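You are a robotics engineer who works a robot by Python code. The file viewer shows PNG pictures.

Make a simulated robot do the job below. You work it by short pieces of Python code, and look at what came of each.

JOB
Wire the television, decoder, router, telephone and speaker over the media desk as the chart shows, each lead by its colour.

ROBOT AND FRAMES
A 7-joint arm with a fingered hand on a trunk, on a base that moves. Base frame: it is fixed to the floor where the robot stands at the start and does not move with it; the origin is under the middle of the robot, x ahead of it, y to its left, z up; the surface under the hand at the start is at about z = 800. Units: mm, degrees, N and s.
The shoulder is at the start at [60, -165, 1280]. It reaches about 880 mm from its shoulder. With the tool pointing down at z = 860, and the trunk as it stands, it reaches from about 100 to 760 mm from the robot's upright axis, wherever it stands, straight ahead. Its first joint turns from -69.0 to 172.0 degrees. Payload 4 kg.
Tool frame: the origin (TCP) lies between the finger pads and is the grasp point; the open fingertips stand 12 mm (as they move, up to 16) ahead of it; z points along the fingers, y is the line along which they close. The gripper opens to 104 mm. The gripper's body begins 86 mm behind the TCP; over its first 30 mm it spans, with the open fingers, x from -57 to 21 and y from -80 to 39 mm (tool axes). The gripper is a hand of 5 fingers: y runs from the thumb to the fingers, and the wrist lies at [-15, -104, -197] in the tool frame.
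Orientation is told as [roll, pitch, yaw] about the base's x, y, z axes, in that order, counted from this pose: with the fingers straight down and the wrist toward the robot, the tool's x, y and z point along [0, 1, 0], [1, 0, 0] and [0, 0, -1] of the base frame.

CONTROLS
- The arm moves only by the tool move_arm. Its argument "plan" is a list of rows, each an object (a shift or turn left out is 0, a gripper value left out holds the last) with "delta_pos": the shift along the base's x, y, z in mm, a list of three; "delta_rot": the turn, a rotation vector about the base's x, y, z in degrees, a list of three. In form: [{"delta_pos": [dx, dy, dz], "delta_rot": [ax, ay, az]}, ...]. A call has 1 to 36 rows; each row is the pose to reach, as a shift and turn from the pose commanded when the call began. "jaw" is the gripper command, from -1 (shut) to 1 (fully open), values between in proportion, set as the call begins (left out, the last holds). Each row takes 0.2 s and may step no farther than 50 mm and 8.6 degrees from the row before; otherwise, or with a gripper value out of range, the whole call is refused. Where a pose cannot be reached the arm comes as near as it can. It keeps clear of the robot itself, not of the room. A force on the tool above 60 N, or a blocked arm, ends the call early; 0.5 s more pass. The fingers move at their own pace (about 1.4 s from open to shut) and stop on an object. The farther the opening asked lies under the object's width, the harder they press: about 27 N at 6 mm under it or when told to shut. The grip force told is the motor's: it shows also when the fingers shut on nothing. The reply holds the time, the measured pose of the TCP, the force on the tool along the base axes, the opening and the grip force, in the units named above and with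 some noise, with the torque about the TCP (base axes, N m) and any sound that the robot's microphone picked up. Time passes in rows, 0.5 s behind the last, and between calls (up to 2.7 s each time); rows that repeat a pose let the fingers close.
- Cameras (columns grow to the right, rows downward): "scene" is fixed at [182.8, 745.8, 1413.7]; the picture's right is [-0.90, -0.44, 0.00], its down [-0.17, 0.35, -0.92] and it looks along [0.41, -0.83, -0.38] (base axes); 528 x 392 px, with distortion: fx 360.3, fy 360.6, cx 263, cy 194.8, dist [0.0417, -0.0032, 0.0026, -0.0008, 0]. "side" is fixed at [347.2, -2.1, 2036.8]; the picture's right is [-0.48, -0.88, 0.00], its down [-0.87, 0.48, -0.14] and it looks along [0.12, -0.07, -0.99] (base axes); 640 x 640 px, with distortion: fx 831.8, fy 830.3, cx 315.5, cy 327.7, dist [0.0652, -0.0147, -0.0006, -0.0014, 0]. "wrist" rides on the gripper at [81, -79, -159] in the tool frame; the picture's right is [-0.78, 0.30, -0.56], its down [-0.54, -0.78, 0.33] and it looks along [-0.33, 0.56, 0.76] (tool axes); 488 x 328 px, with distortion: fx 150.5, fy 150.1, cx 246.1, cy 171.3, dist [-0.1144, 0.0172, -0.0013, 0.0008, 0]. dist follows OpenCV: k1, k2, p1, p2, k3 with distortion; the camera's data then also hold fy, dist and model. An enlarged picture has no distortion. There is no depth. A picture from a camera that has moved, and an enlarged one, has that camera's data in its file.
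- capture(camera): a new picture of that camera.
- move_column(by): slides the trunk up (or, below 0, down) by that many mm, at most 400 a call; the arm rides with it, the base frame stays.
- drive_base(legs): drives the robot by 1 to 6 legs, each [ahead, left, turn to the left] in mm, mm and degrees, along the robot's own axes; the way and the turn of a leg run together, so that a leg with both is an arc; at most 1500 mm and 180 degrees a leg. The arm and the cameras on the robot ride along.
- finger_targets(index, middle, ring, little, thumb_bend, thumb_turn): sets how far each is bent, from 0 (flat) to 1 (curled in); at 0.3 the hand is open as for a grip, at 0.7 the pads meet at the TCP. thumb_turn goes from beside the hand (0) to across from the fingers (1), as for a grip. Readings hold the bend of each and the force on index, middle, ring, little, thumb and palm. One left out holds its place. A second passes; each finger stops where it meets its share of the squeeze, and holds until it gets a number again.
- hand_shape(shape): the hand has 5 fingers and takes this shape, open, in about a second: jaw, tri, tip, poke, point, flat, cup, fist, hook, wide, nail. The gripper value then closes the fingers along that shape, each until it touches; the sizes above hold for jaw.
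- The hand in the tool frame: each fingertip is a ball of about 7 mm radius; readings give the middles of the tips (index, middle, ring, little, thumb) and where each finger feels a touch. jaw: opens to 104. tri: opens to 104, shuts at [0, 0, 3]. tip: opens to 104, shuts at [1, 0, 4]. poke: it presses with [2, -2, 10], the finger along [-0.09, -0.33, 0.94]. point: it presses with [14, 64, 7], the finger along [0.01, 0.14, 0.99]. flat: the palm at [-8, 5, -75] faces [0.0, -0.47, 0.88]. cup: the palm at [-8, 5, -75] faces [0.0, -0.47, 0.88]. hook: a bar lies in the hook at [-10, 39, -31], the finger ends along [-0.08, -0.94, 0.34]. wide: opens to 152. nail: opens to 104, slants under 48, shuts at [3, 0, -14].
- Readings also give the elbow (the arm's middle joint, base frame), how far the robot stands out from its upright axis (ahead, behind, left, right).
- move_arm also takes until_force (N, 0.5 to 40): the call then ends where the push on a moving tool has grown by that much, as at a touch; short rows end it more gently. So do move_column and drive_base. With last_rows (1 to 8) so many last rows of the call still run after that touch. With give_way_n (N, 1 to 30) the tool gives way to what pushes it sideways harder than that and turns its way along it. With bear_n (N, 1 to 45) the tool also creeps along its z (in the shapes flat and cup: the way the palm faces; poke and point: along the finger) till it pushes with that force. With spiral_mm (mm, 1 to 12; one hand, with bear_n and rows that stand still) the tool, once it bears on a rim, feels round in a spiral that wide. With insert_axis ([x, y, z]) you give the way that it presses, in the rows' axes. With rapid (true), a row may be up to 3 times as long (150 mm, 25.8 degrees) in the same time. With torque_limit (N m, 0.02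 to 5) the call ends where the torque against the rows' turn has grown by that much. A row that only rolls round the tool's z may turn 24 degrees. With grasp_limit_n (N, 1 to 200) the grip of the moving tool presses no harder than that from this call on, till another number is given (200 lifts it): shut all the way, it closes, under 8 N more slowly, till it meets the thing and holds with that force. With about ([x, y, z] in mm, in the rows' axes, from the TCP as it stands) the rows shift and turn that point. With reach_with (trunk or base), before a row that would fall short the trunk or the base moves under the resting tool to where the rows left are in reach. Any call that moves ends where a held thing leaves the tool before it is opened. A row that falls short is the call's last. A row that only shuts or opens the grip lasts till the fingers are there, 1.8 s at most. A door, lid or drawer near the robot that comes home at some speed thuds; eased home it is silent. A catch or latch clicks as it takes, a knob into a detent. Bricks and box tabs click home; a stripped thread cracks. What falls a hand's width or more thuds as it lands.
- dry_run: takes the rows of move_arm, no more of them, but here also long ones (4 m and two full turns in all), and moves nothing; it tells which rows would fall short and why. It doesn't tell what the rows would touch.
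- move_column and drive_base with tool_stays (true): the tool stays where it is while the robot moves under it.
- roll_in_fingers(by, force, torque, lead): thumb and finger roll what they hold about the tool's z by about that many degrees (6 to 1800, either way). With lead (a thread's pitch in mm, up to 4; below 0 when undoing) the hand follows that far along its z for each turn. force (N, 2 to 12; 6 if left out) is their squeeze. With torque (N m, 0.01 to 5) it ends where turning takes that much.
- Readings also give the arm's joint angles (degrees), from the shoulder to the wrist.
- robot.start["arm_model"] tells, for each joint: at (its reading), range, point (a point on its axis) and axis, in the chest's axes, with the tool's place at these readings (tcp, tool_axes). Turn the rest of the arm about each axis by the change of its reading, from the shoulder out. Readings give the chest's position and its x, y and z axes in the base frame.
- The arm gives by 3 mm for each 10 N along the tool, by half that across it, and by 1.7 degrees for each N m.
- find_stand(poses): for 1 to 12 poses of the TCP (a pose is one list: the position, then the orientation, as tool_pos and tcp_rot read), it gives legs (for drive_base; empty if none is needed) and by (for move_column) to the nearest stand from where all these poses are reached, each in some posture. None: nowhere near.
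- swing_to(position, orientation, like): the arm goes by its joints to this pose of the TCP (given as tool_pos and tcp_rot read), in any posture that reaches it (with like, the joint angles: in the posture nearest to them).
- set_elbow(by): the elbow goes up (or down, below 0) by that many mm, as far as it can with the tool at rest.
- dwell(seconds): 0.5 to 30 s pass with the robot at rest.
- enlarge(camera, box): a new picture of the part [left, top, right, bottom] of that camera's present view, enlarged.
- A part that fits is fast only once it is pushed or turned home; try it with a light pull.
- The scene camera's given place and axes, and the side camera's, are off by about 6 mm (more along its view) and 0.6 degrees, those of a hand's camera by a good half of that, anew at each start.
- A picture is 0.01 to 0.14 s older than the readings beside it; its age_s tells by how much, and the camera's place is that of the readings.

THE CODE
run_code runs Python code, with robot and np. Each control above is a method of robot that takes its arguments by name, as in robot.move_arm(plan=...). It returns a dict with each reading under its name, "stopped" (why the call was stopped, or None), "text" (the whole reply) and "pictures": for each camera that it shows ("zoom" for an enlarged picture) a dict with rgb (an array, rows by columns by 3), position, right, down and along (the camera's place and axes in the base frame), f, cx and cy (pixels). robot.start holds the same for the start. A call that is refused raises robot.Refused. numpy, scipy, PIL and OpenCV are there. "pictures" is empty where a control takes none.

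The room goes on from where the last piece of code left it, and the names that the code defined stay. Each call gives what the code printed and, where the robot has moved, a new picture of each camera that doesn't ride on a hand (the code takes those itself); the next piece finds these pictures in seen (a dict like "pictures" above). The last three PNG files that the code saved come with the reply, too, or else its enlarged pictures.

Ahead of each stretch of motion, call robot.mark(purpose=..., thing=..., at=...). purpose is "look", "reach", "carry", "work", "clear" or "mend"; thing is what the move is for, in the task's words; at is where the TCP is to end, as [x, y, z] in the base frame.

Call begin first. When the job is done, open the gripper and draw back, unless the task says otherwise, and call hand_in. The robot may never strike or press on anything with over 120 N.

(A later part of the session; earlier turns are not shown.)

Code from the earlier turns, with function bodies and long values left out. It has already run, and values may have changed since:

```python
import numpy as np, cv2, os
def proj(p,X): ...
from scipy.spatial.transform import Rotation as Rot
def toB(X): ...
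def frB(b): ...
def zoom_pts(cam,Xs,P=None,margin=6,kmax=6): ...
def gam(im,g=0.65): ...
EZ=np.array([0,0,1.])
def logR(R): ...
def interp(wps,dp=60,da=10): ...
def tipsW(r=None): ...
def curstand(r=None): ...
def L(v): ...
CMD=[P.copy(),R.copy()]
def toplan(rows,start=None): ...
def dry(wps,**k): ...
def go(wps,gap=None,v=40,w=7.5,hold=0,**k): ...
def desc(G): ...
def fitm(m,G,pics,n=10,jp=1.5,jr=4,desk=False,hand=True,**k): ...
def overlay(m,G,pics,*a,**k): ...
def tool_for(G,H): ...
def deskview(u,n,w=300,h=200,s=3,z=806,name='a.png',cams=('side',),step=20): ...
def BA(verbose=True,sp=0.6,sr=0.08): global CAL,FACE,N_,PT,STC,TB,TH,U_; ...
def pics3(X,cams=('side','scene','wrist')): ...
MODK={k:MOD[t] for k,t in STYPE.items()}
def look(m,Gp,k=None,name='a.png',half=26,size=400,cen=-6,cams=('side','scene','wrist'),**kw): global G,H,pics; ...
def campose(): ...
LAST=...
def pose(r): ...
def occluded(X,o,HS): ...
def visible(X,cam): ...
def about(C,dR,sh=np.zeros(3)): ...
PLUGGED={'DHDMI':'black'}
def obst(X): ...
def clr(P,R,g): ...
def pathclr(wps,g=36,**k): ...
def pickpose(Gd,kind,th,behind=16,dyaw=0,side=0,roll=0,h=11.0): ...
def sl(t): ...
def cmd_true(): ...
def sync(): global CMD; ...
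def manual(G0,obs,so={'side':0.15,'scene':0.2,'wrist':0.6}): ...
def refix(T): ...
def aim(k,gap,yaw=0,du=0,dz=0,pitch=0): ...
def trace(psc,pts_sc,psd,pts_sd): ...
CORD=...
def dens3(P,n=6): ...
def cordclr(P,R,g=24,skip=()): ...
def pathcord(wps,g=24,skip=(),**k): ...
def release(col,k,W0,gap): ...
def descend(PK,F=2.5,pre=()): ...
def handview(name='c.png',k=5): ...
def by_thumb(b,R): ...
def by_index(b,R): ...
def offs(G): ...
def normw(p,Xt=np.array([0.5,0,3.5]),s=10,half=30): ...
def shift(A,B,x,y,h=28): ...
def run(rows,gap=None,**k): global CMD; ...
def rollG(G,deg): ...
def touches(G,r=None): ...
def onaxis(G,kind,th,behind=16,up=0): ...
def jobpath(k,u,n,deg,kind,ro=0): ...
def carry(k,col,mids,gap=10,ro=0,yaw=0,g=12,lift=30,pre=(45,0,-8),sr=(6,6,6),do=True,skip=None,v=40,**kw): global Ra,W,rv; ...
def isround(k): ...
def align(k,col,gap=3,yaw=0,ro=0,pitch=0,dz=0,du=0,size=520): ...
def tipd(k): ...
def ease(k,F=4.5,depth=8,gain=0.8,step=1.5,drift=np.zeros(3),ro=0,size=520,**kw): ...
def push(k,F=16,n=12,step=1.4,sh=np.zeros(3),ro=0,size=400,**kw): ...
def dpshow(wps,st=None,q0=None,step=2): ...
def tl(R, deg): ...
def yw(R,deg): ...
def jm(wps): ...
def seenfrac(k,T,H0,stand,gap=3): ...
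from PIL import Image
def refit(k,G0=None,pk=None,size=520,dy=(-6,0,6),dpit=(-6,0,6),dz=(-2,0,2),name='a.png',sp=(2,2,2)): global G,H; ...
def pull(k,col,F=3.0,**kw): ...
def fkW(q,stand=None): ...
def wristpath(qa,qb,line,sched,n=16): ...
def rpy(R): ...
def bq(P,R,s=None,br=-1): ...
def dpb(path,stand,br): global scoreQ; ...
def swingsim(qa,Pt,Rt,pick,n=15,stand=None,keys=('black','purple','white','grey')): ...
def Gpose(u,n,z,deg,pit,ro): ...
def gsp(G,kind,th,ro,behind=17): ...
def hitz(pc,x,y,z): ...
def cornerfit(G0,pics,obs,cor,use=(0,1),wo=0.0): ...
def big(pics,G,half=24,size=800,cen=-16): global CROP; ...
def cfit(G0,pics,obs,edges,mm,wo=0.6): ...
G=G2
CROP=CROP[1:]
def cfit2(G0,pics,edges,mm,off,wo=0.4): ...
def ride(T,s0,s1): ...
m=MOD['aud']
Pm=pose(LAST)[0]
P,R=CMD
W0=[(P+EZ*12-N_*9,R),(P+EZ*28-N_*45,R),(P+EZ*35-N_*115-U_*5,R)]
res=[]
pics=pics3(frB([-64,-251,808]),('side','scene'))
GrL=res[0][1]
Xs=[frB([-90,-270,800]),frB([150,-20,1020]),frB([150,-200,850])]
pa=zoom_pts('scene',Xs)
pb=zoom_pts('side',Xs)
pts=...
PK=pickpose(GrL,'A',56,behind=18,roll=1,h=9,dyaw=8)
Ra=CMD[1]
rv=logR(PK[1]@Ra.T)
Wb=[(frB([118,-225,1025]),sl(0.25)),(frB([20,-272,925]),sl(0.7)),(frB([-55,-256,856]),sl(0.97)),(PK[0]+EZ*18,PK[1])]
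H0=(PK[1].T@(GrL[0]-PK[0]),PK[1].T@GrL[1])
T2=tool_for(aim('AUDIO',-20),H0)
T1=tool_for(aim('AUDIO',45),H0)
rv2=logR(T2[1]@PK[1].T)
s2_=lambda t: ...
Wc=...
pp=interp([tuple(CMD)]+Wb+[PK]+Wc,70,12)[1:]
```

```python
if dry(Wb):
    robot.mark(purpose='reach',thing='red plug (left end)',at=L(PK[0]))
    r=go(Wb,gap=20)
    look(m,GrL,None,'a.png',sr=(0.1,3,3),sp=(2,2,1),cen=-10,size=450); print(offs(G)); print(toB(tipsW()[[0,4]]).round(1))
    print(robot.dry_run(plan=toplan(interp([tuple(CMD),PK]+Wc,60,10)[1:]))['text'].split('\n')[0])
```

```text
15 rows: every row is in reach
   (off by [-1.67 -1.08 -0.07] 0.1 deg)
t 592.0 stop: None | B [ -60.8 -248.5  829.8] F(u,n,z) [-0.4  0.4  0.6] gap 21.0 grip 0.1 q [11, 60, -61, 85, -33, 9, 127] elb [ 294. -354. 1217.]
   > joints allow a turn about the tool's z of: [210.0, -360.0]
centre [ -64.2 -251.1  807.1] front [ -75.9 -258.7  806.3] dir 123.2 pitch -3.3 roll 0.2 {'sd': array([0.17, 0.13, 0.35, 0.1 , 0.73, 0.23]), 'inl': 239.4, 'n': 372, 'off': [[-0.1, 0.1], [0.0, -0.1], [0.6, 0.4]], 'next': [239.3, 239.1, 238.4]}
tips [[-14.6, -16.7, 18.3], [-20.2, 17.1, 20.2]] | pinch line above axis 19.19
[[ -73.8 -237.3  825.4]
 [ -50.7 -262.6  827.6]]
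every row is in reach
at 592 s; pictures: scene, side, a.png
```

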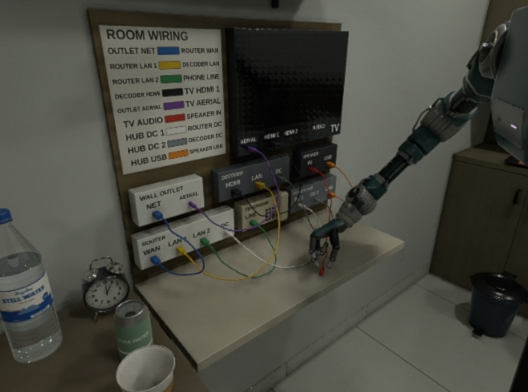

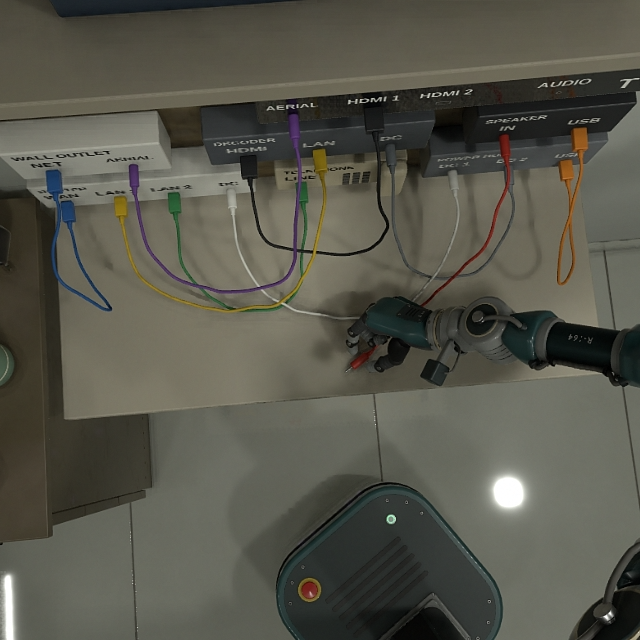

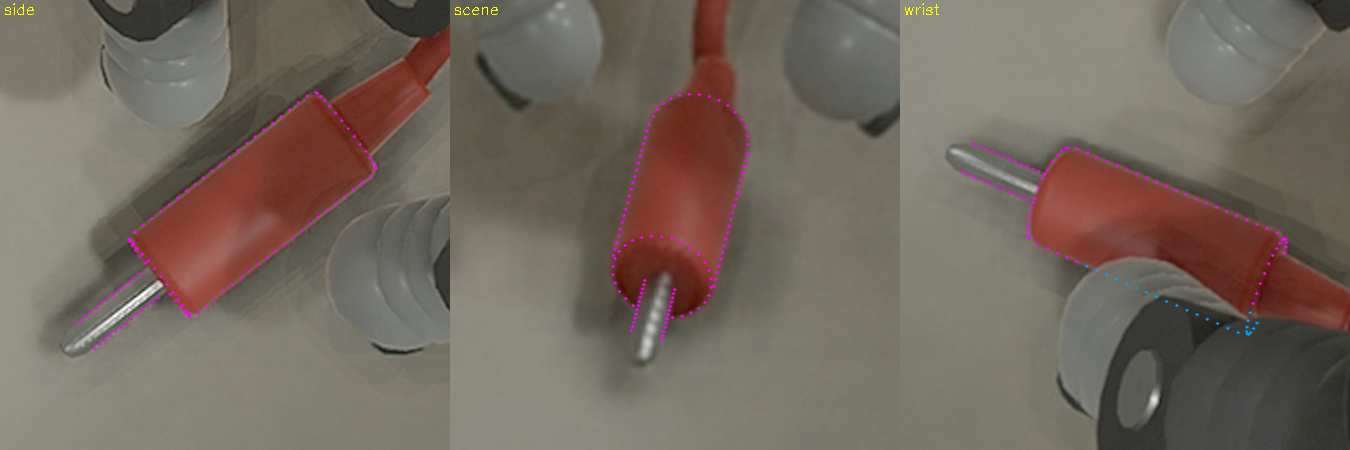

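```python
GrL=G; PK=pickpose(GrL,'A',56,behind=19,roll=0.8,h=9,dyaw=6)
r=descend(PK,F=3.5)
if r['stopped'] and toB(tipsW()[[0,4]])[:,2].max()<812.5:
    P,R=CMD; r=run([(P-EZ*2.5,R)]*4,gap=0,grasp_limit_n=8); print(r['finger forces'])
look(m,GrL,None,'a.png',sr=(0.1,5,6),sp=(2.5,2.5,1.2),cen=-10,size=450,jp=2); print(offs(G),touches(G))
```

```text
(off by [-1.84 -1.8   0.83] 0.4 deg)
t 592.7 stop: None | B [ -59.  -248.1  816.2] F(u,n,z) [-0.2  0.  -0.5] gap 21.0 grip 0.0 q [9, 58, -59, 83, -33, 9, 125] elb [ 293. -361. 1205.]
   > joints allow a turn about the tool's z of: [210.0, -100.0]
   (resynced, off by 6.3 mm 0.4 deg)
t 594.6 stop: stopped in row 7: the force on the tool changed by as much as was asked; the commanded pose now lies on the row's line, as far along as the tool got | B [ -59.4 -248.2  810.9] F(u,n,z) [0.5 0.2 0.1] gap 20.9 grip 0.0 q [9, 57, -59, 82, -33, 9, 125] elb [ 286. -364. 1204.]
   > touch: [[-5.3, 17.9, 11.0], -, -, -, -]
   > joints allow a turn about the tool's z of: [210.0, -100.0]
   > stopped in row 7: the force on the tool changed by as much as was asked; the commanded pose now lies on the row's line, as far along as the tool got
[0.3, 0.0, 0.0, 0.0, 0.0, 0.1] [[-72.0, -236.5, 806.4], [-49.7, -262.5, 808.8]]
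   (off by [-2.13 -2.14  3.1 ] 0.4 deg)
t 595.9 stop: None | B [ -59.3 -248.4  811.5] F(u,n,z) [0.7 1.  5.5] gap 9.2 grip 8.1 q [9, 57, -59, 82, -32, 9, 124] elb [ 291. -368. 1203.]
   > mean force: [1.21, -0.37, 4.92]
   > touch: [[0.6, 6.1, 5.0], -, -, -, [-2.3, -8.7, 6.0]]
   > joints allow a turn about the tool's z of: [210.0, -100.0]
[7.2, 0.0, 0.1, 0.1, 10.3, 0.1]
centre [ -63.5 -251.8  807.1] front [ -74.5 -260.4  806.4] dir 127.6 pitch -3.1 roll 0.4 {'sd': array([0.18, 0.14, 0.36, 0.1 , 0.83, 0.35]), 'inl': 155.6, 'n': 305, 'off': [[-0.0, 0.1], [-0.0, -0.0], [1.0, -0.2]], 'next': [146.5, 145.1, 144.3]}
tips [[-16.1, -10.4, 0.4], [-17.3, 11.2, 2.6]] | pinch line above axis 1.49 [[-16.0, -6.1, 0.4], [-18.1, 8.7, -2.0]]
at 596 s; pictures: scene, side, a.png
```

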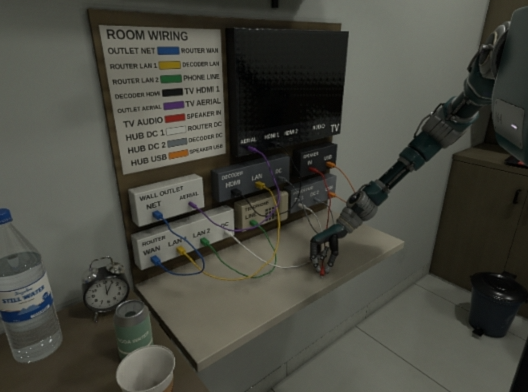

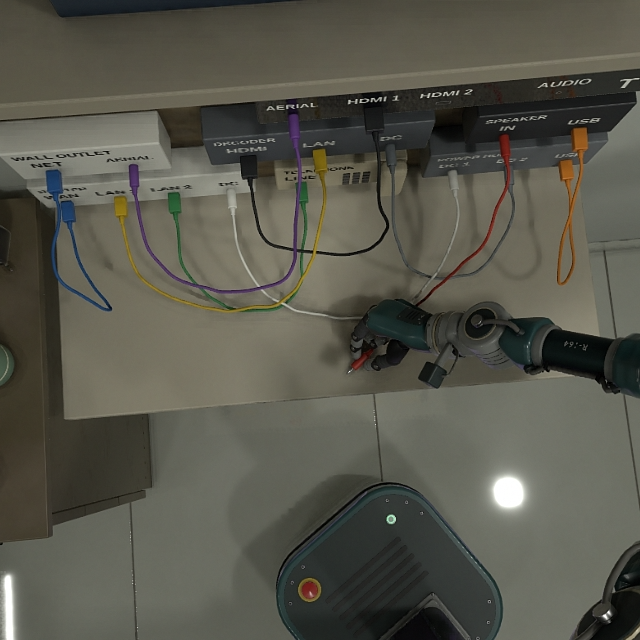

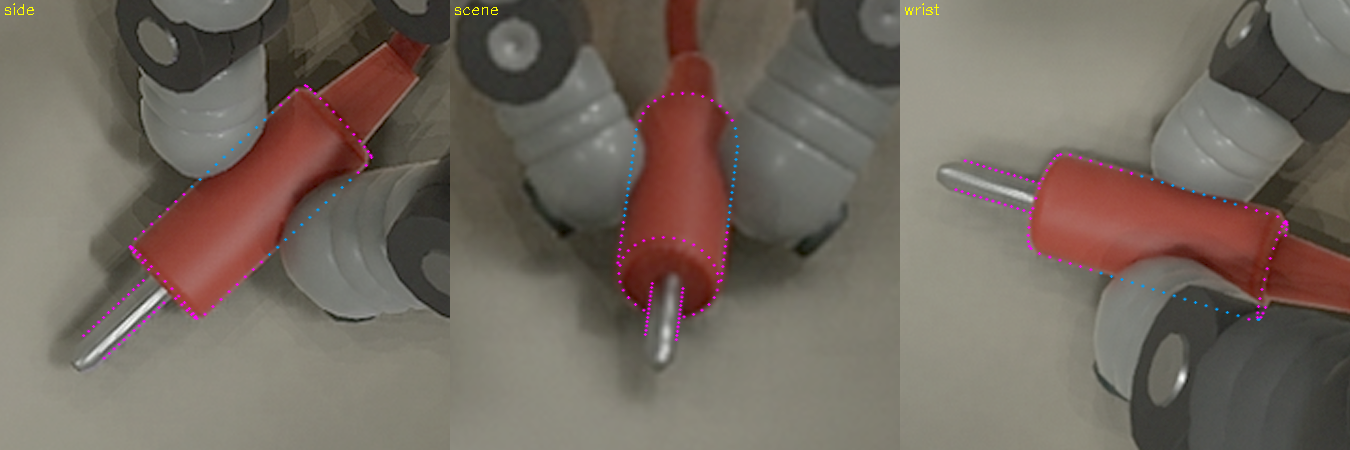

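```python
MID=[((-35,-258,885),0.25),((55,-222,1020),0.6),((148,-150,1120),0.9)]
carry('AUDIO','red',MID,lift=22,pre=(45,0,-3),gap=11,v=32,sr=(0.1,12,12),yaw=0)
```

```text
turn 128 [136.3, 140.3, 144.7, 152.8, 163.7, 172.0, 170.7, 166.0, 162.6, 163.1, 159.8, 154.2, 142.8, 134.4, 126.2, 123.4, 123.2, 115.7, 88.0, 59.5, 39.2, 30.4]
{'black': [90, 84, 81, 81, 85, 90, 91, 93, 96, 102, 109, 115, 120, 127, 135, 146, 159, 168, 172, 174, 165, 160], 'purple': [165, 161, 163, 166, 169, 175, 178, 182, 187, 191, 195, 201, 210, 220, 229, 241, 253, 259, 255, 247, 237, 233], 'blue': [292, 296, 301, 308, 313, 322, 335, 351, 365, 380, 396, 414, 434, 455, 476, 498, 519, 530, 534, 535, 533, 531], 'grey': [23, 25, 36, 52, 66, 72, 75, 81, 87, 95, 106, 119, 133, 147, 158, 171, 184, 192, 195, 196, 196, 196], 'white': [25, 42, 56, 66, 76, 89, 104, 122, 137, 152, 167, 180, 189, 199, 212, 227, 240, 244, 243, 244, 245, 245], 'green': [99, 109, 119, 128, 139, 152, 166, 184, 203, 221, 240, 260, 276, 292, 310, 329, 346, 355, 359, 363, 364, 364], 'yellow': [98, 102, 108, 113, 119, 127, 134, 144, 155, 168, 181, 193, 202, 212, 226, 243, 260, 269, 270, 270, 269, 269], 'orange': [99, 112, 127, 140, 151, 148, 143, 138, 139, 143, 145, 147, 145, 143, 139, 134, 130, 127, 122, 118, 116, 117]}
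margin 5.6 [   5.   36.   14.  113.  -13. -109.  114.]
22 rows: every row is in reach
   (off by [-0.32 -2.31  0.96] 0.3 deg)
t 601.3 stop: None | B [ 166.2  -45.9 1139.7] F(u,n,z) [ 0.8  0.  -0.3] gap 7.0 grip 3.9 q [2, 71, -8, 115, 21, -107, 153] elb [ 334. -354. 1285.]
   > touch: [[1.6, 5.1, 5.2], -, -, -, [0.1, -6.6, 4.2]]
   > joints allow a turn about the tool's z of: [30.0, -250.0]
[2.7, 0.0, 0.0, 0.0, 2.8, 0.1]
tip du -1.64 dn -11.79 dz 0.75 | yaw 2.0 pitch -0.4 roll 0.0 {'sd': array([0.21, 0.2 , 0.26, 0.1 , 0.42, 0.5 ]), 'inl': 126.3, 'n': 265, 'off': [[0.0, -0.1], [0.0, 0.0], [0.5, 0.7]], 'next': [120.5, 118.6, 106.0]}
tips [[-18.3, -10.6, 1.4], [-18.8, 12.2, 2.8]] | pinch line above axis 2.07 [[-16.8, -5.3, 0.8], [-18.6, 6.4, 0.8]]
at 601 s; pictures: scene, side, a.png
```

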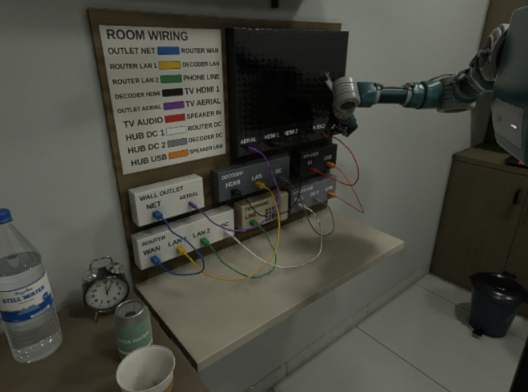

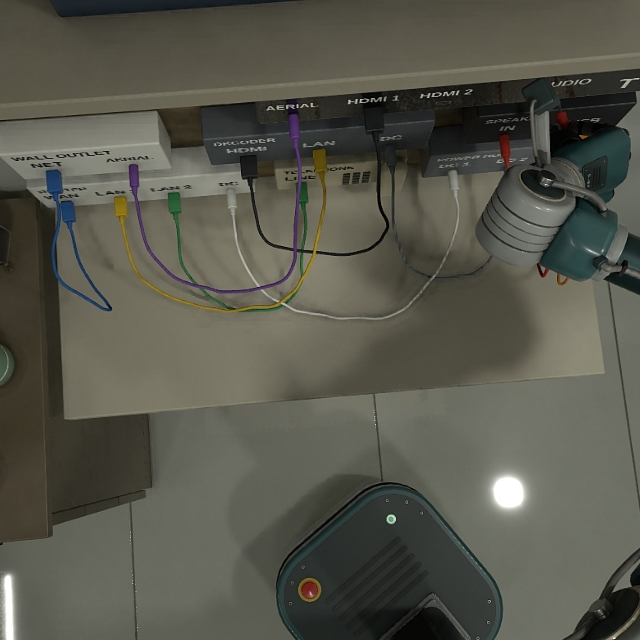

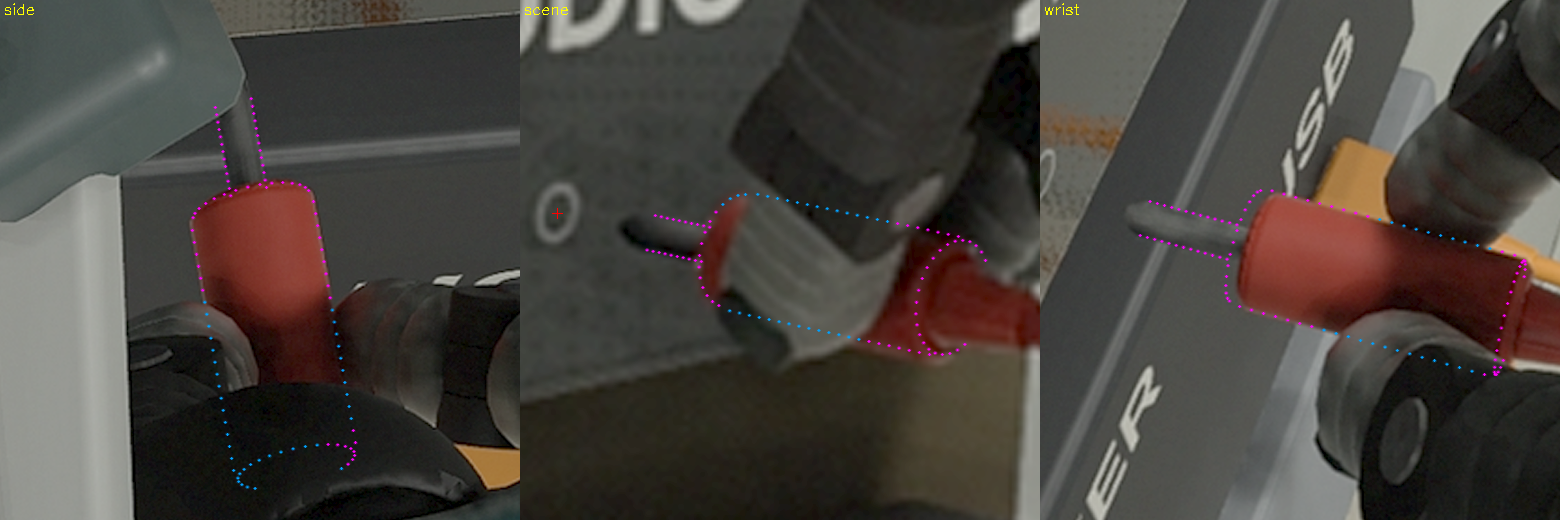

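```python
align('AUDIO','red',2.8,yaw=0.5,pitch=0.5,size=560)
```

```text
(off by [-0.33 -1.17  1.84] 0.4 deg)
t 602.8 stop: None | B [ 166.9  -35.9 1139.3] F(u,n,z) [-0.3  0.1 -0.2] gap 7.0 grip 3.7 q [5, 69, -10, 112, 20, -108, 153] elb [ 329. -348. 1276.]
   > touch: [[1.0, 5.7, 5.7], -, -, -, [0.3, -6.5, 3.9]]
   > joints allow a turn about the tool's z of: [30.0, -250.0]
tip du 0.39 dn -1.53 dz 0.56 | yaw 1.3 pitch 2.1 roll -0.0 {'sd': array([0.2 , 0.19, 0.26, 0.1 , 0.42, 0.48]), 'inl': 153.6, 'n': 262, 'off': [[0.0, -0.0], [-0.0, -0.0], [0.2, 0.4]], 'next': [153.5, 153.4, 153.2]}
tips [[-18.6, -9.8, 2.6], [-18.6, 13.0, 4.0]] | pinch line above axis 3.18 [[-17.2, -5.1, 1.2], [-18.5, 7.1, 2.3]]
at 603 s; pictures: scene, side, a.png
```

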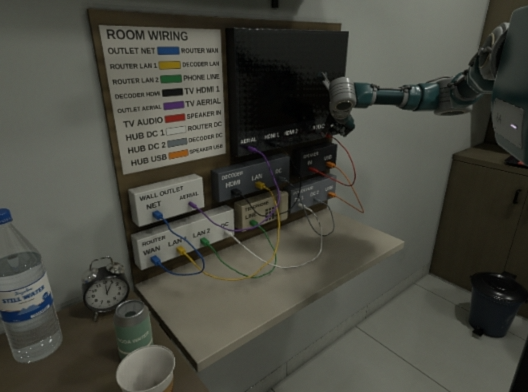

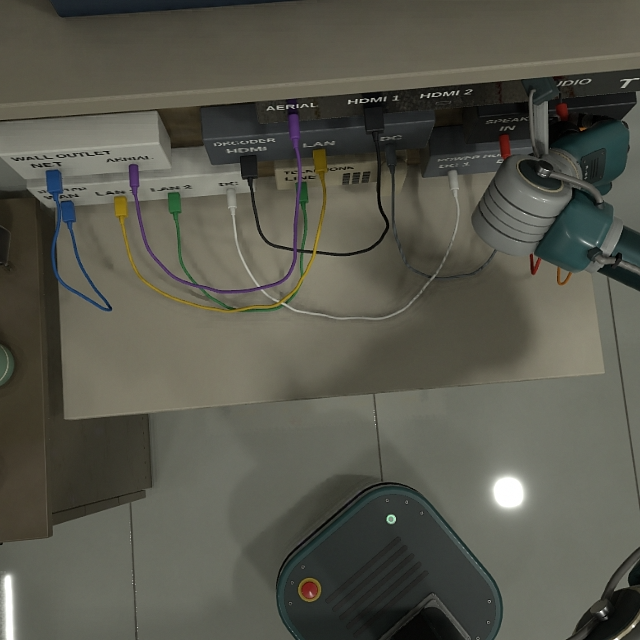

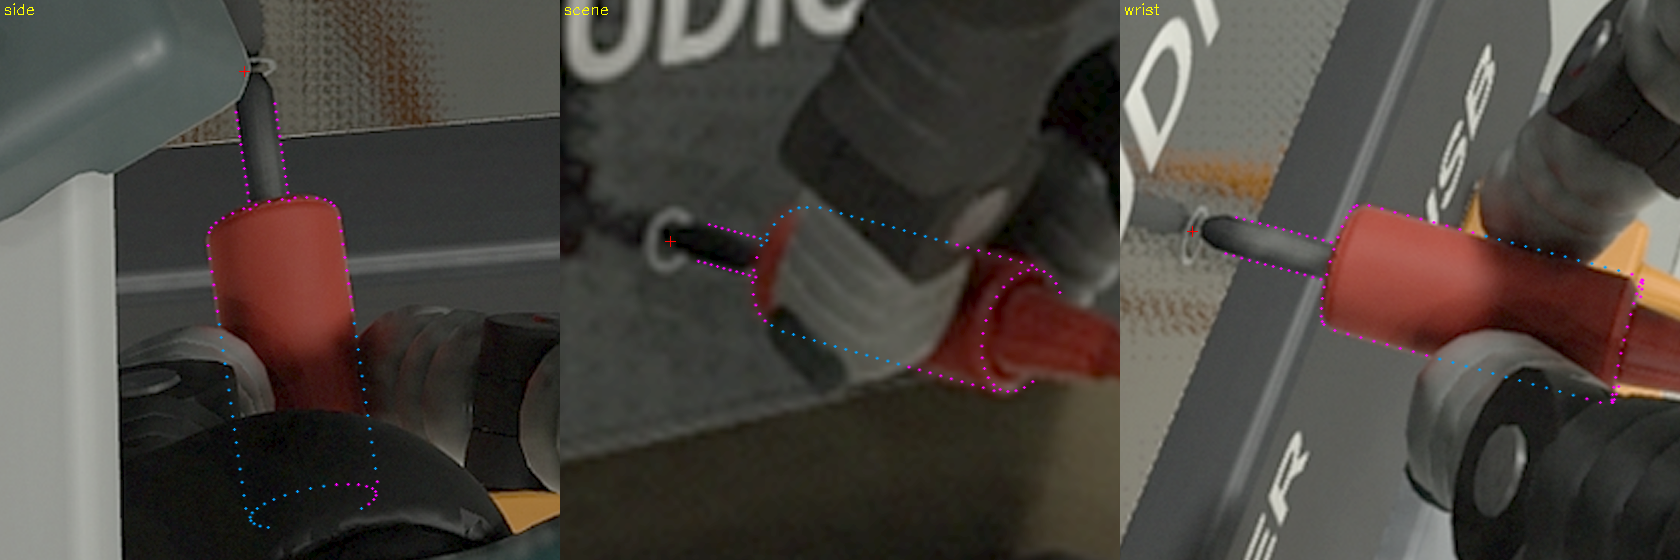

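```python
ease('AUDIO',F=4,depth=8.5,step=1.2,size=560,drift=EZ*0.3-U_*0.3,jaw=-1,grasp_limit_n=9)
```

```text
(resynced, off by 5.0 mm 0.4 deg)
t 605.1 stop: stopped in row 9: the force on the tool changed by as much as was asked; the commanded pose now lies on the row's line, as far along as the tool got | B [ 165.8  -27.8 1140.3] F(u,n,z) [ 1.4 -0.2 -0.8] gap 5.6 grip 8.4 q [8, 68, -11, 111, 19, -108, 151] elb [ 323. -346. 1272.]
   > touch: [[1.5, 4.9, 5.1], -, -, -, [0.1, -5.6, 3.9]]
   > joints allow a turn about the tool's z of: [30.0, -250.0]
   > stopped in row 9: the force on the tool changed by as much as was asked; the commanded pose now lies on the row's line, as far along as the tool got
[8.7, 0.0, 0.1, 0.0, 8.4, 0.1]
tip du -0.22 dn 6.15 dz 0.47 | yaw -1.3 pitch 2.8 roll 0.2 {'sd': array([0.21, 0.2 , 0.3 , 0.1 , 0.56, 0.57]), 'inl': 133.4, 'n': 205, 'off': [[0.1, -0.0], [-0.0, 0.0], [0.1, 0.8]], 'next': [133.0, 132.8, 132.7]}
tips [[-17.2, -9.8, 4.5], [-18.6, 12.0, 5.5]] | pinch line above axis 4.94 [[-16.5, -5.2, 3.4], [-18.5, 5.2, 3.7]]
at 605 s; pictures: scene, side, a.png
```

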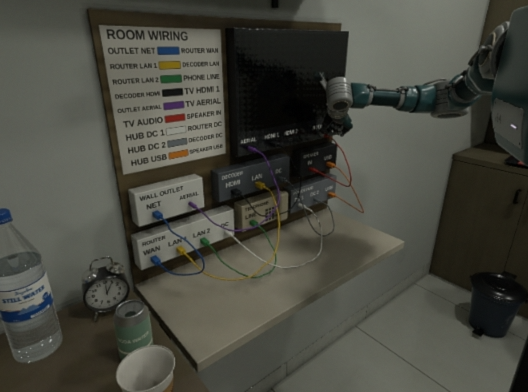

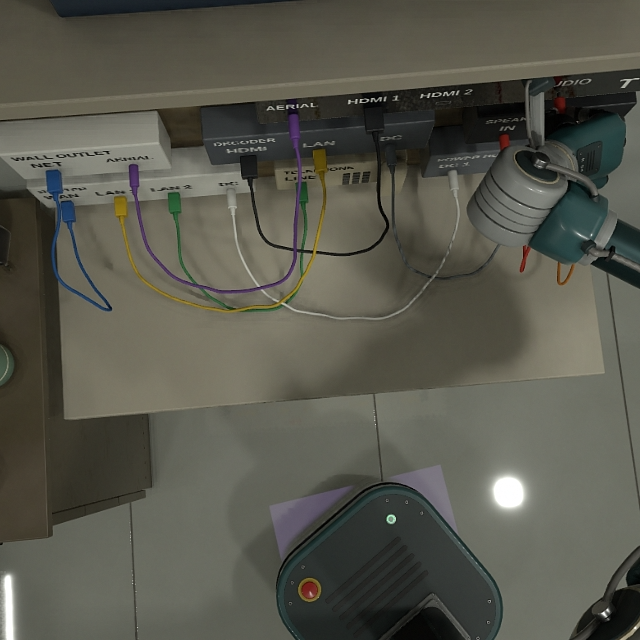

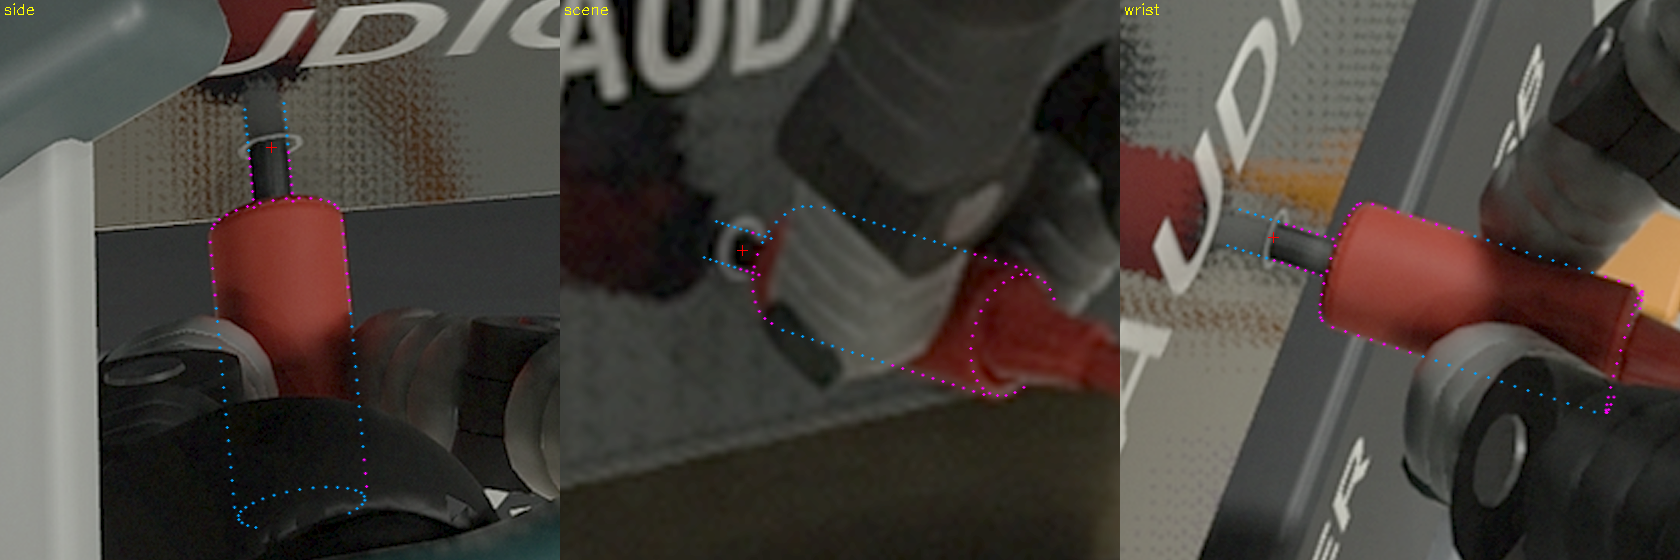

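```python
P,R=CMD; G0=G
r=run([(P,R),(P,R),(P-EZ*2.5,R),(P-EZ*5+U_*0.6,R)],gap=18)
look(m,G0,'AUDIO','a.png',sr=(0.1,5,4),sp=(2,1.5,1.5),size=520); print(offs(G),touches(G))
```

```text
t 607.1 stop: None | B [ 166.9  -28.5 1132.6] F(u,n,z) [ 0.5 -0.7 -0.2] gap 20.1 grip 0.0 q [7, 68, -12, 110, 18, -107, 152] elb [ 319. -350. 1269.]
   > joints allow a turn about the tool's z of: [30.0, -250.0]
tip du 0.09 dn 6.29 dz -0.31 | yaw -1.9 pitch 3.0 roll 0.2 {'sd': array([0.23, 0.3 , 0.73, 0.1 , 1.6 , 0.66]), 'inl': 173.3, 'n': 253, 'off': [[0.1, -0.0], [0.0, 0.0], [0.0, 1.3]], 'next': [173.1, 173.0, 171.1]}
tips [[-18.3, -18.1, -3.0], [-20.3, 15.2, -2.1]] | pinch line above axis -2.53 None
at 607 s; pictures: scene, side, a.png
```

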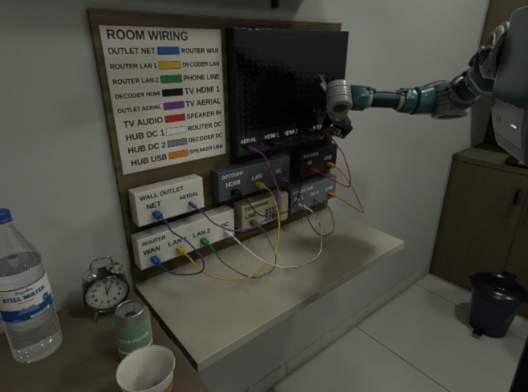

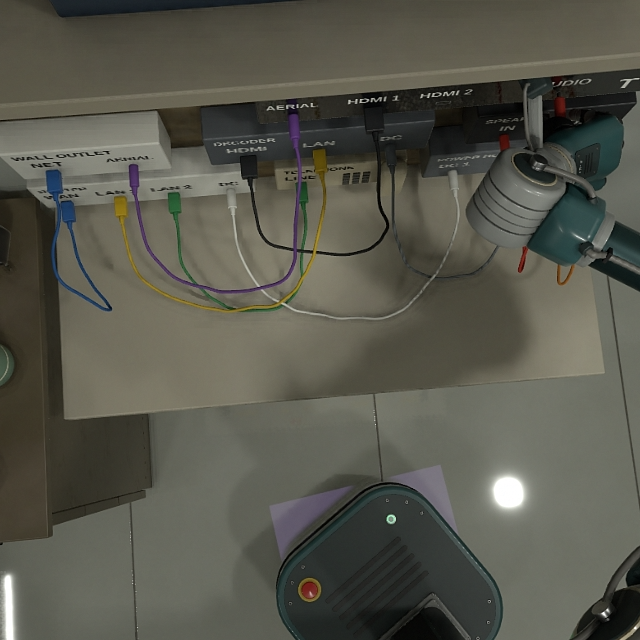

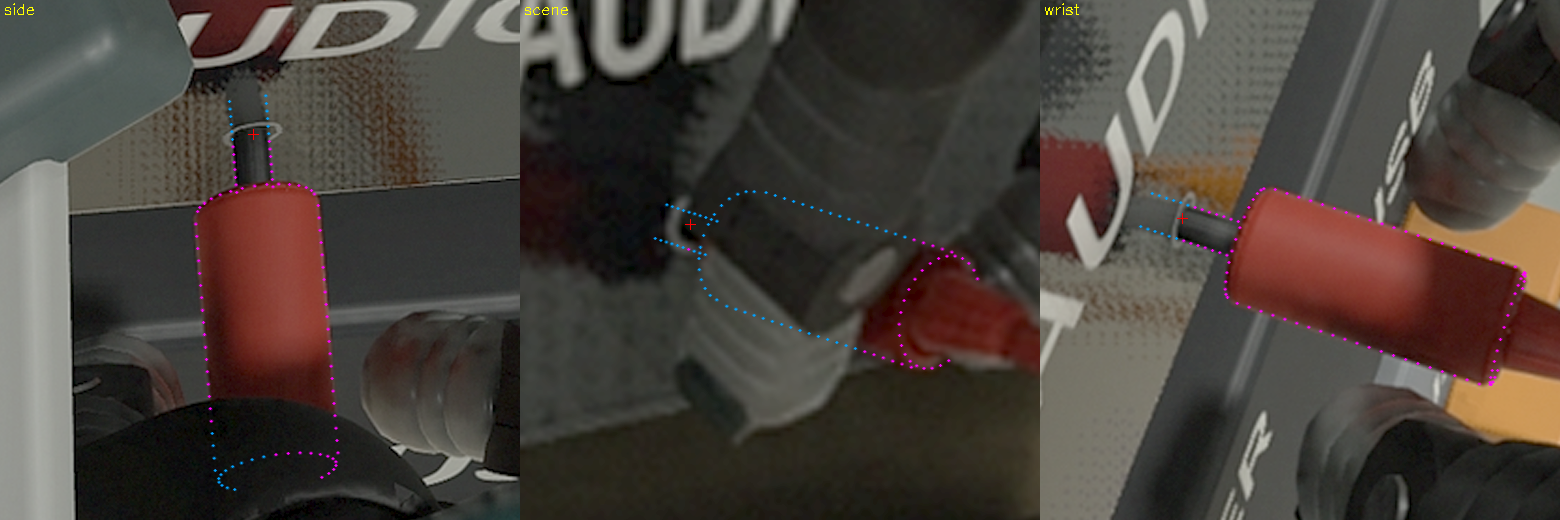

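```python
Ps=np.array([robot.capture(camera='scene')['tool_pos'] for i in range(10)]); print(toB(Ps).mean(0).round(2),toB(Ps).std(0).round(2),toB(CMD[0]).round(2))
Pm=Ps.mean(0); R=CMD[1]; print(((Pm+np.array(LAST['fingertips'])[[0,4]]@R.T-G[0])@G[1]).round(1), ((Pm+R@np.array([0.6,0,4.6])-G[0])@G[1]).round(1))
```

```text
Traceback (most recent call last):
  File "code325", line 1, in <module>
    Ps=np.array([robot.capture(camera='scene')['tool_pos'] for i in range(10)]); print(toB(Ps).mean(0).round(2),toB(Ps).std(0).round(2),toB(CMD[0]).round(2))
                 ~~~~~~~~~~~~~~~~~~~~~~~~~~~~~^^^^^^^^^^^^
KeyError: 'tool_pos'
at 607 s; pictures: none, as the robot has not moved
```

```python
R=CMD[1]; Ps=[]
for i in range(10):
    pw=robot.capture(camera='wrist')['pictures']['wrist']; Ps.append(np.array(pw['position'])-R@np.array([81,-79,-159.]))
Ps=np.array(Ps); print(toB(Ps).mean(0).round(2),toB(Ps).std(0).round(2),toB(CMD[0]).round(2),toB(pose(LAST)[0]))
Pm=Ps.mean(0); print(((Pm+np.array(LAST['fingertips'])[[0,4]]@R.T-G[0])@G[1]).round(1), ((Pm+R@np.array([0.6,0,4.6])-G[0])@G[1]).round(1))
for cam in ('scene','wrist'):
    p=pics3(G[0]-G[1][:,0]*14,(cam,))[0]; im=big([p],G,half=32,size=640,cen=-16)[0]; k,c0,size=CROP[0]
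    for T in (Pm+np.array(LAST['fingertips'])[[0,4]]@R.T):
        t=(proj(p,T)-c0)*k+size/2; ppm=p['f']/((T-p['position'])@p['along']); cv2.circle(im,(int(t[0]),int(t[1])),int(7.3*ppm*k),(255,255,0),1)
    Image.fromarray(im).save('a.png' if cam=='scene' else 'b.png')
```

```text
[ 165.38  -25.94 1132.17] [0. 0. 0.] [ 167.32  -27.67 1132.2 ] [ 166.88  -28.46 1132.6 ]
[[-15.9 -16.5  -3.6]
 [-17.8  16.7  -2.6]] [-16.2   0.1  -4. ]
at 607 s; pictures: a.png, b.png
```

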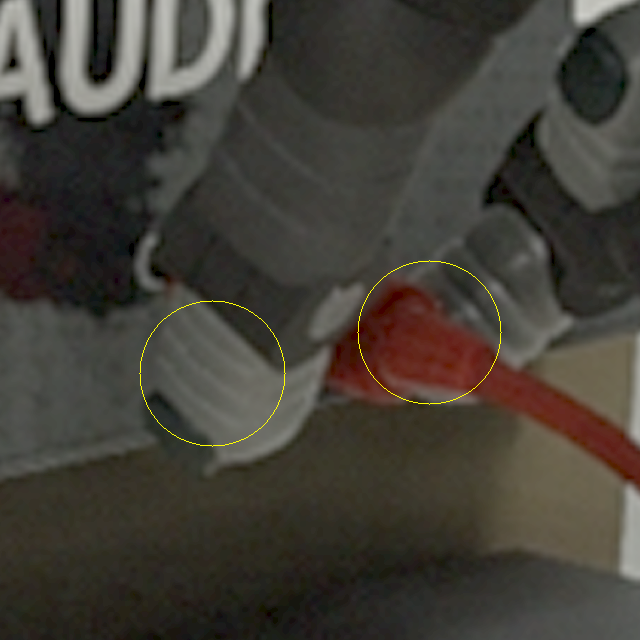

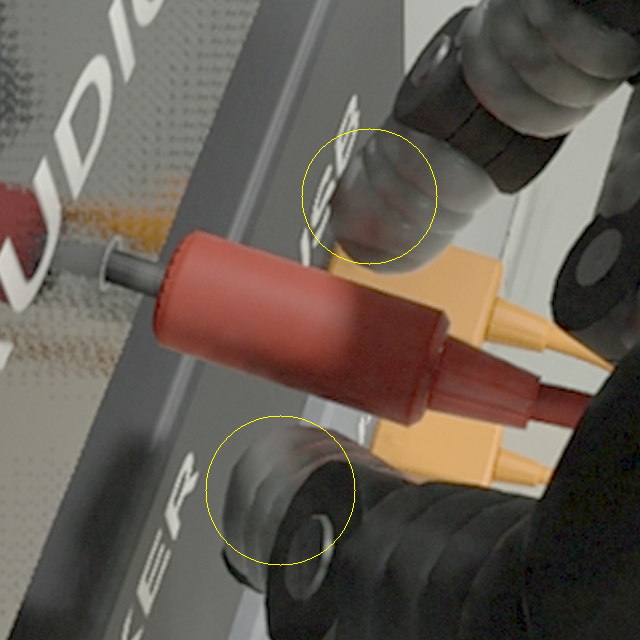

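```python
P,R=CMD; G0=G
r=run([(P+EZ*1.6-U_*0.3,R),(P+EZ*2.8-U_*0.6,R)])
look(m,G0,'AUDIO','a.png',sr=(0.1,3,3),sp=(1.5,1,1),size=520); print(offs(G)); print(((pose(LAST)[0]+R@np.array([0.6,0,4.6])-G[0])@G[1]).round(1))
```

```text
(off by [-1.31 -0.68  0.1 ] 0.4 deg)
t 607.7 stop: None | B [ 165.4  -28.3 1135.1] F(u,n,z) [ 0.9  0.1 -0.1] gap 20.1 grip 0.1 q [7, 68, -12, 111, 18, -108, 151] elb [ 322. -348. 1268.]
   > joints allow a turn about the tool's z of: [30.0, -250.0]
tip du 0.10 dn 6.43 dz -0.44 | yaw -1.9 pitch 2.9 roll 0.2 {'sd': array([0.22, 0.25, 0.57, 0.1 , 1.3 , 0.57]), 'inl': 168.5, 'n': 255, 'off': [[0.1, -0.0], [-0.0, -0.0], [-0.1, 1.4]], 'next': [168.5, 168.5, 168.5]}
tips [[-18.3, -16.6, -0.5], [-20.2, 16.7, 0.5]] | pinch line above axis 0.02
[-18.6   0.   -0.8]
at 608 s; pictures: scene, side, a.png
```

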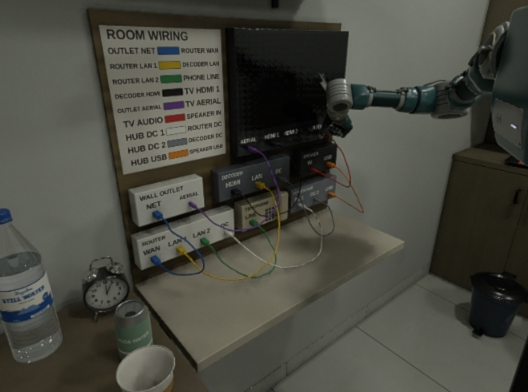

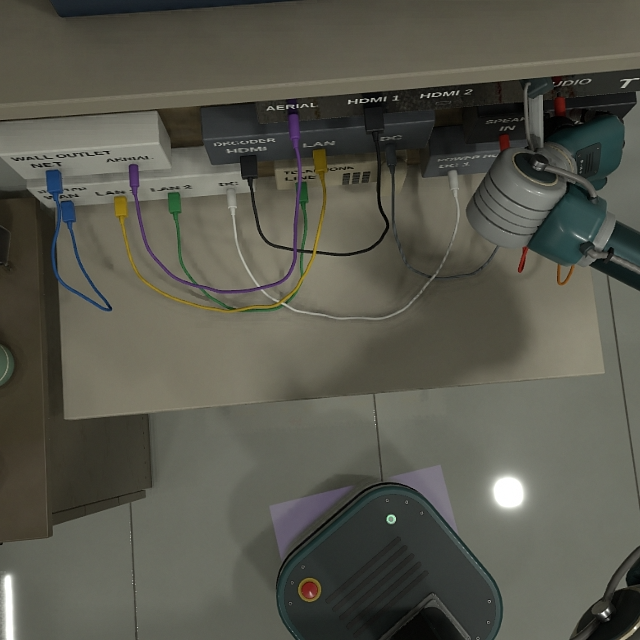

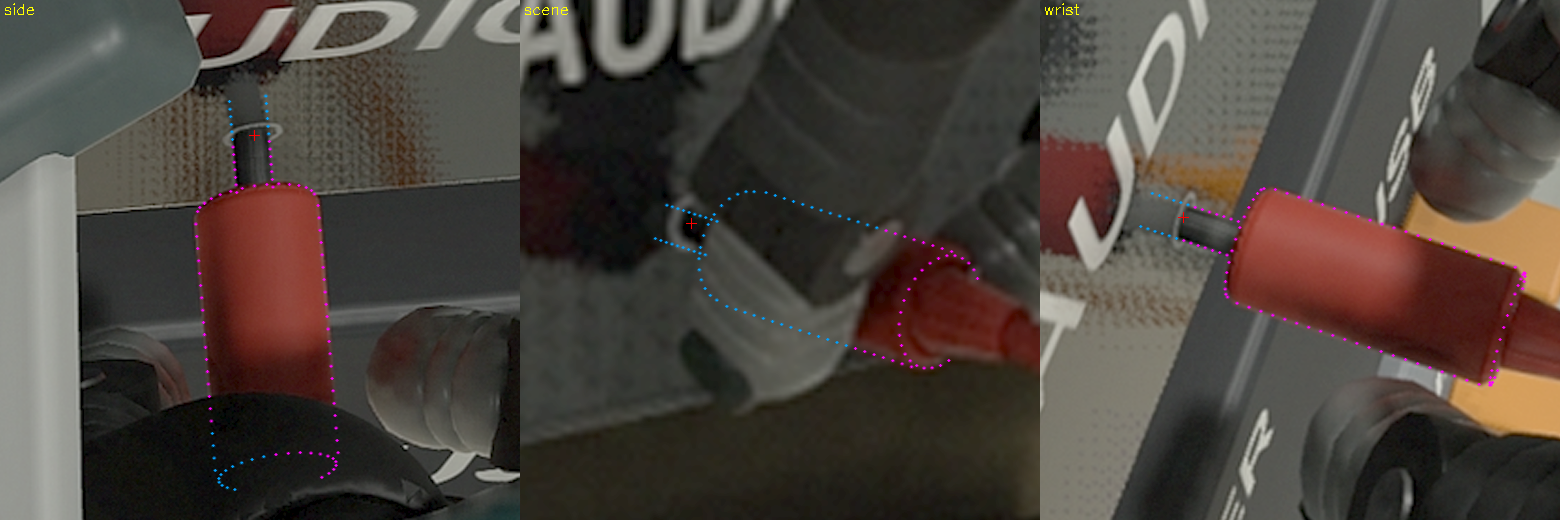

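```python
import inspect
P,R=CMD
robot.mark(purpose='reach',thing='red plug in AUDIO',at=L(P+EZ*0.5))
r=run([(P+EZ*0.5,R)]*3,gap=0,grasp_limit_n=16); print(r['finger forces'])
look(MODK['AUDIO'],G,'AUDIO','a.png',sr=(0.1,3,3),sp=(1.5,1.2,1.2),size=520); print(offs(G),touches(G)); print(tipd('AUDIO'))
```

```text
(off by [-0.97 -2.93  0.6 ] 0.6 deg)
t 609.5 stop: None | B [ 165.7  -30.6 1136.1] F(u,n,z) [ 2.2 -1.8  0.6] gap 9.0 grip 15.6 q [8, 68, -12, 110, 18, -108, 151] elb [ 322. -348. 1268.]
   > mean force: [-2.27, -0.23, -0.01]
   > touch: [[4.0, 7.2, 4.1], -, -, -, [1.3, -3.1, 2.0]]
   > joints allow a turn about the tool's z of: [30.0, -250.0]
[14.7, 0.1, 0.0, 0.0, 13.6, 0.0]
tip du -0.15 dn 6.33 dz 0.07 | yaw 3.3 pitch 1.3 roll 0.0 {'sd': array([0.2 , 0.2 , 0.29, 0.1 , 0.58, 0.65]), 'inl': 129.1, 'n': 214, 'off': [[0.1, -0.0], [0.0, -0.0], [-0.4, 1.4]], 'next': [128.7, 128.6, 128.6]}
tips [[-19.2, -9.0, 0.8], [-21.6, 11.7, 1.4]] | pinch line above axis 1.06 [[-18.6, -4.9, 1.2], [-21.4, 5.6, 1.4]]
[-0.15  6.33  0.07]
at 610 s; pictures: scene, side, a.png
```

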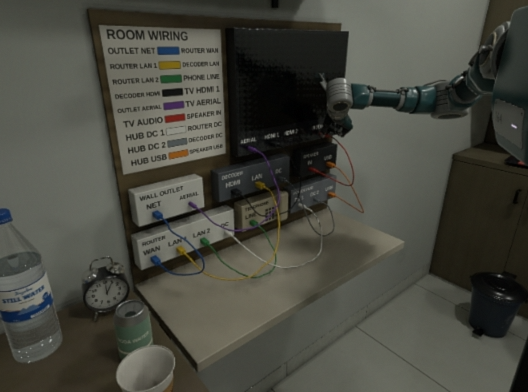

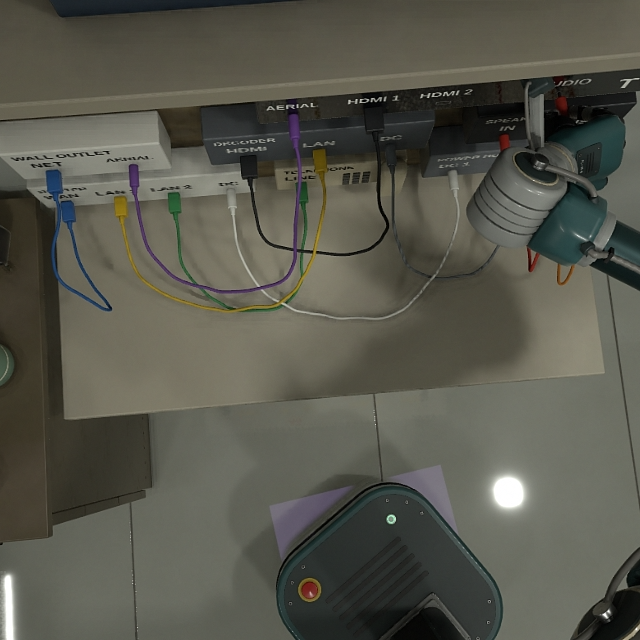

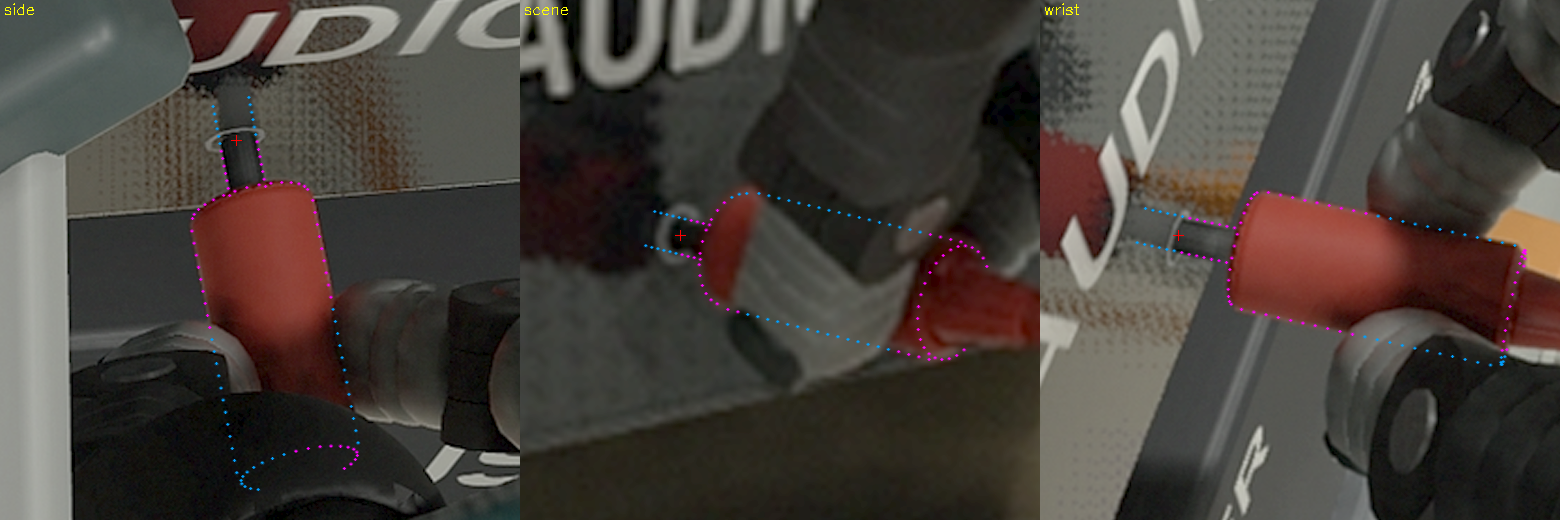

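```python
print(toB(CMD[0]),toB(pose(LAST)[0])); print(U_,N_)
print(LAST['text'])
```

```text
[ 166.72  -27.67 1135.5 ] [ 165.74  -30.6  1136.1 ]
[-0.4  -0.91  0.  ] [ 0.91 -0.4   0.  ]
time: 609.5
tool_pos: [535.0, -417.1, 1136.1]
tcp_rot: [37.2, 0.6, -114.1]
contact_force: [-2.5, -1.3, 0.6]
mean force: [-2.27, -0.23, -0.01]
ft_torque: [0.02, 0.04, -0.12]
finger_gap: 9.0
finger_force: 15.6
shape: tip
bend: [0.67, 0.99, 1.0, 1.0, 0.68, 1.0]
finger forces: [14.7, 0.1, 0.0, 0.0, 13.6, 0.0]
fingertips: [[3.6, 11.3, 4.2], [-7.7, -3.0, -56.1], [-24.5, -7.4, -62.9], [-36.0, -7.2, -68.8], [0.8, -9.2, 1.7]]
touch: [[4.0, 7.2, 4.1], -, -, -, [1.3, -3.1, 2.0]]
joint angles: [7.6, 67.7, -11.6, 110.5, 18.5, -108.0, 151.2]
elbow: [181.8, -431.9, 1268.1]
joints allow a turn about the tool's z of: [30.0, -250.0]
trunk travel left (down, up): [-893.0, 17.0]
robot x, y, heading: [-5.4, 18.2, 11.0]
stands out: [466.0, 240.0, 240.0, 562.0]
chest position: [-2.5, 13.2, 1397.4]
chest axes: [[0.981, 0.194, -0.0008], [-0.194, 0.981, 0.0039], [0.0016, -0.0037, 1.0]]
at 610 s; pictures: none, as the robot has not moved
```

```python
robot.mark(purpose='work',thing='red plug into TV AUDIO',at=L(CMD[0]+N_*7))
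ok=push('AUDIO',F=19,n=10,step=1.9,sh=-1.0*U_+0.2*EZ,jaw=-1,grasp_limit_n=24,size=520); print(ok,tipd('AUDIO'))
```

```text
(off by [ -0.06 -10.82   2.1 ] 0.8 deg)
t 611.7 stop: None | B [ 165.7  -19.5 1137.8] F(u,n,z) [ -2.6 -16.2   1.2] gap 8.1 grip 24.3 q [10, 67, -13, 107, 18, -107, 149] elb [ 316. -342. 1265.]
   > touch: [[0.6, 7.0, 3.1], -, -, -, [-0.7, -4.6, 2.0]]
   > joints allow a turn about the tool's z of: [40.0, -250.0]
   > heard: snap
[21.7, 0.0, 0.0, 0.0, 24.5, 0.0]
tip du 0.12 dn 12.72 dz -0.11 | yaw 1.1 pitch -1.0 roll 0.0 {'sd': array([0.22, 0.24, 0.45, 0.1 , 1.03, 0.87]), 'inl': 90.3, 'n': 157, 'off': [[0.0, -0.0], [-0.1, -0.0], [0.4, -0.1]], 'next': [89.5, 82.4, 81.6]}
tips [[-16.7, -9.2, 0.7], [-18.7, 10.8, 0.8]] | pinch line above axis 0.73 [[-17.0, -5.6, 0.5], [-18.5, 6.0, 0.7]]
True [ 0.12 12.72 -0.11]
at 612 s; pictures: scene, side, a.png
```

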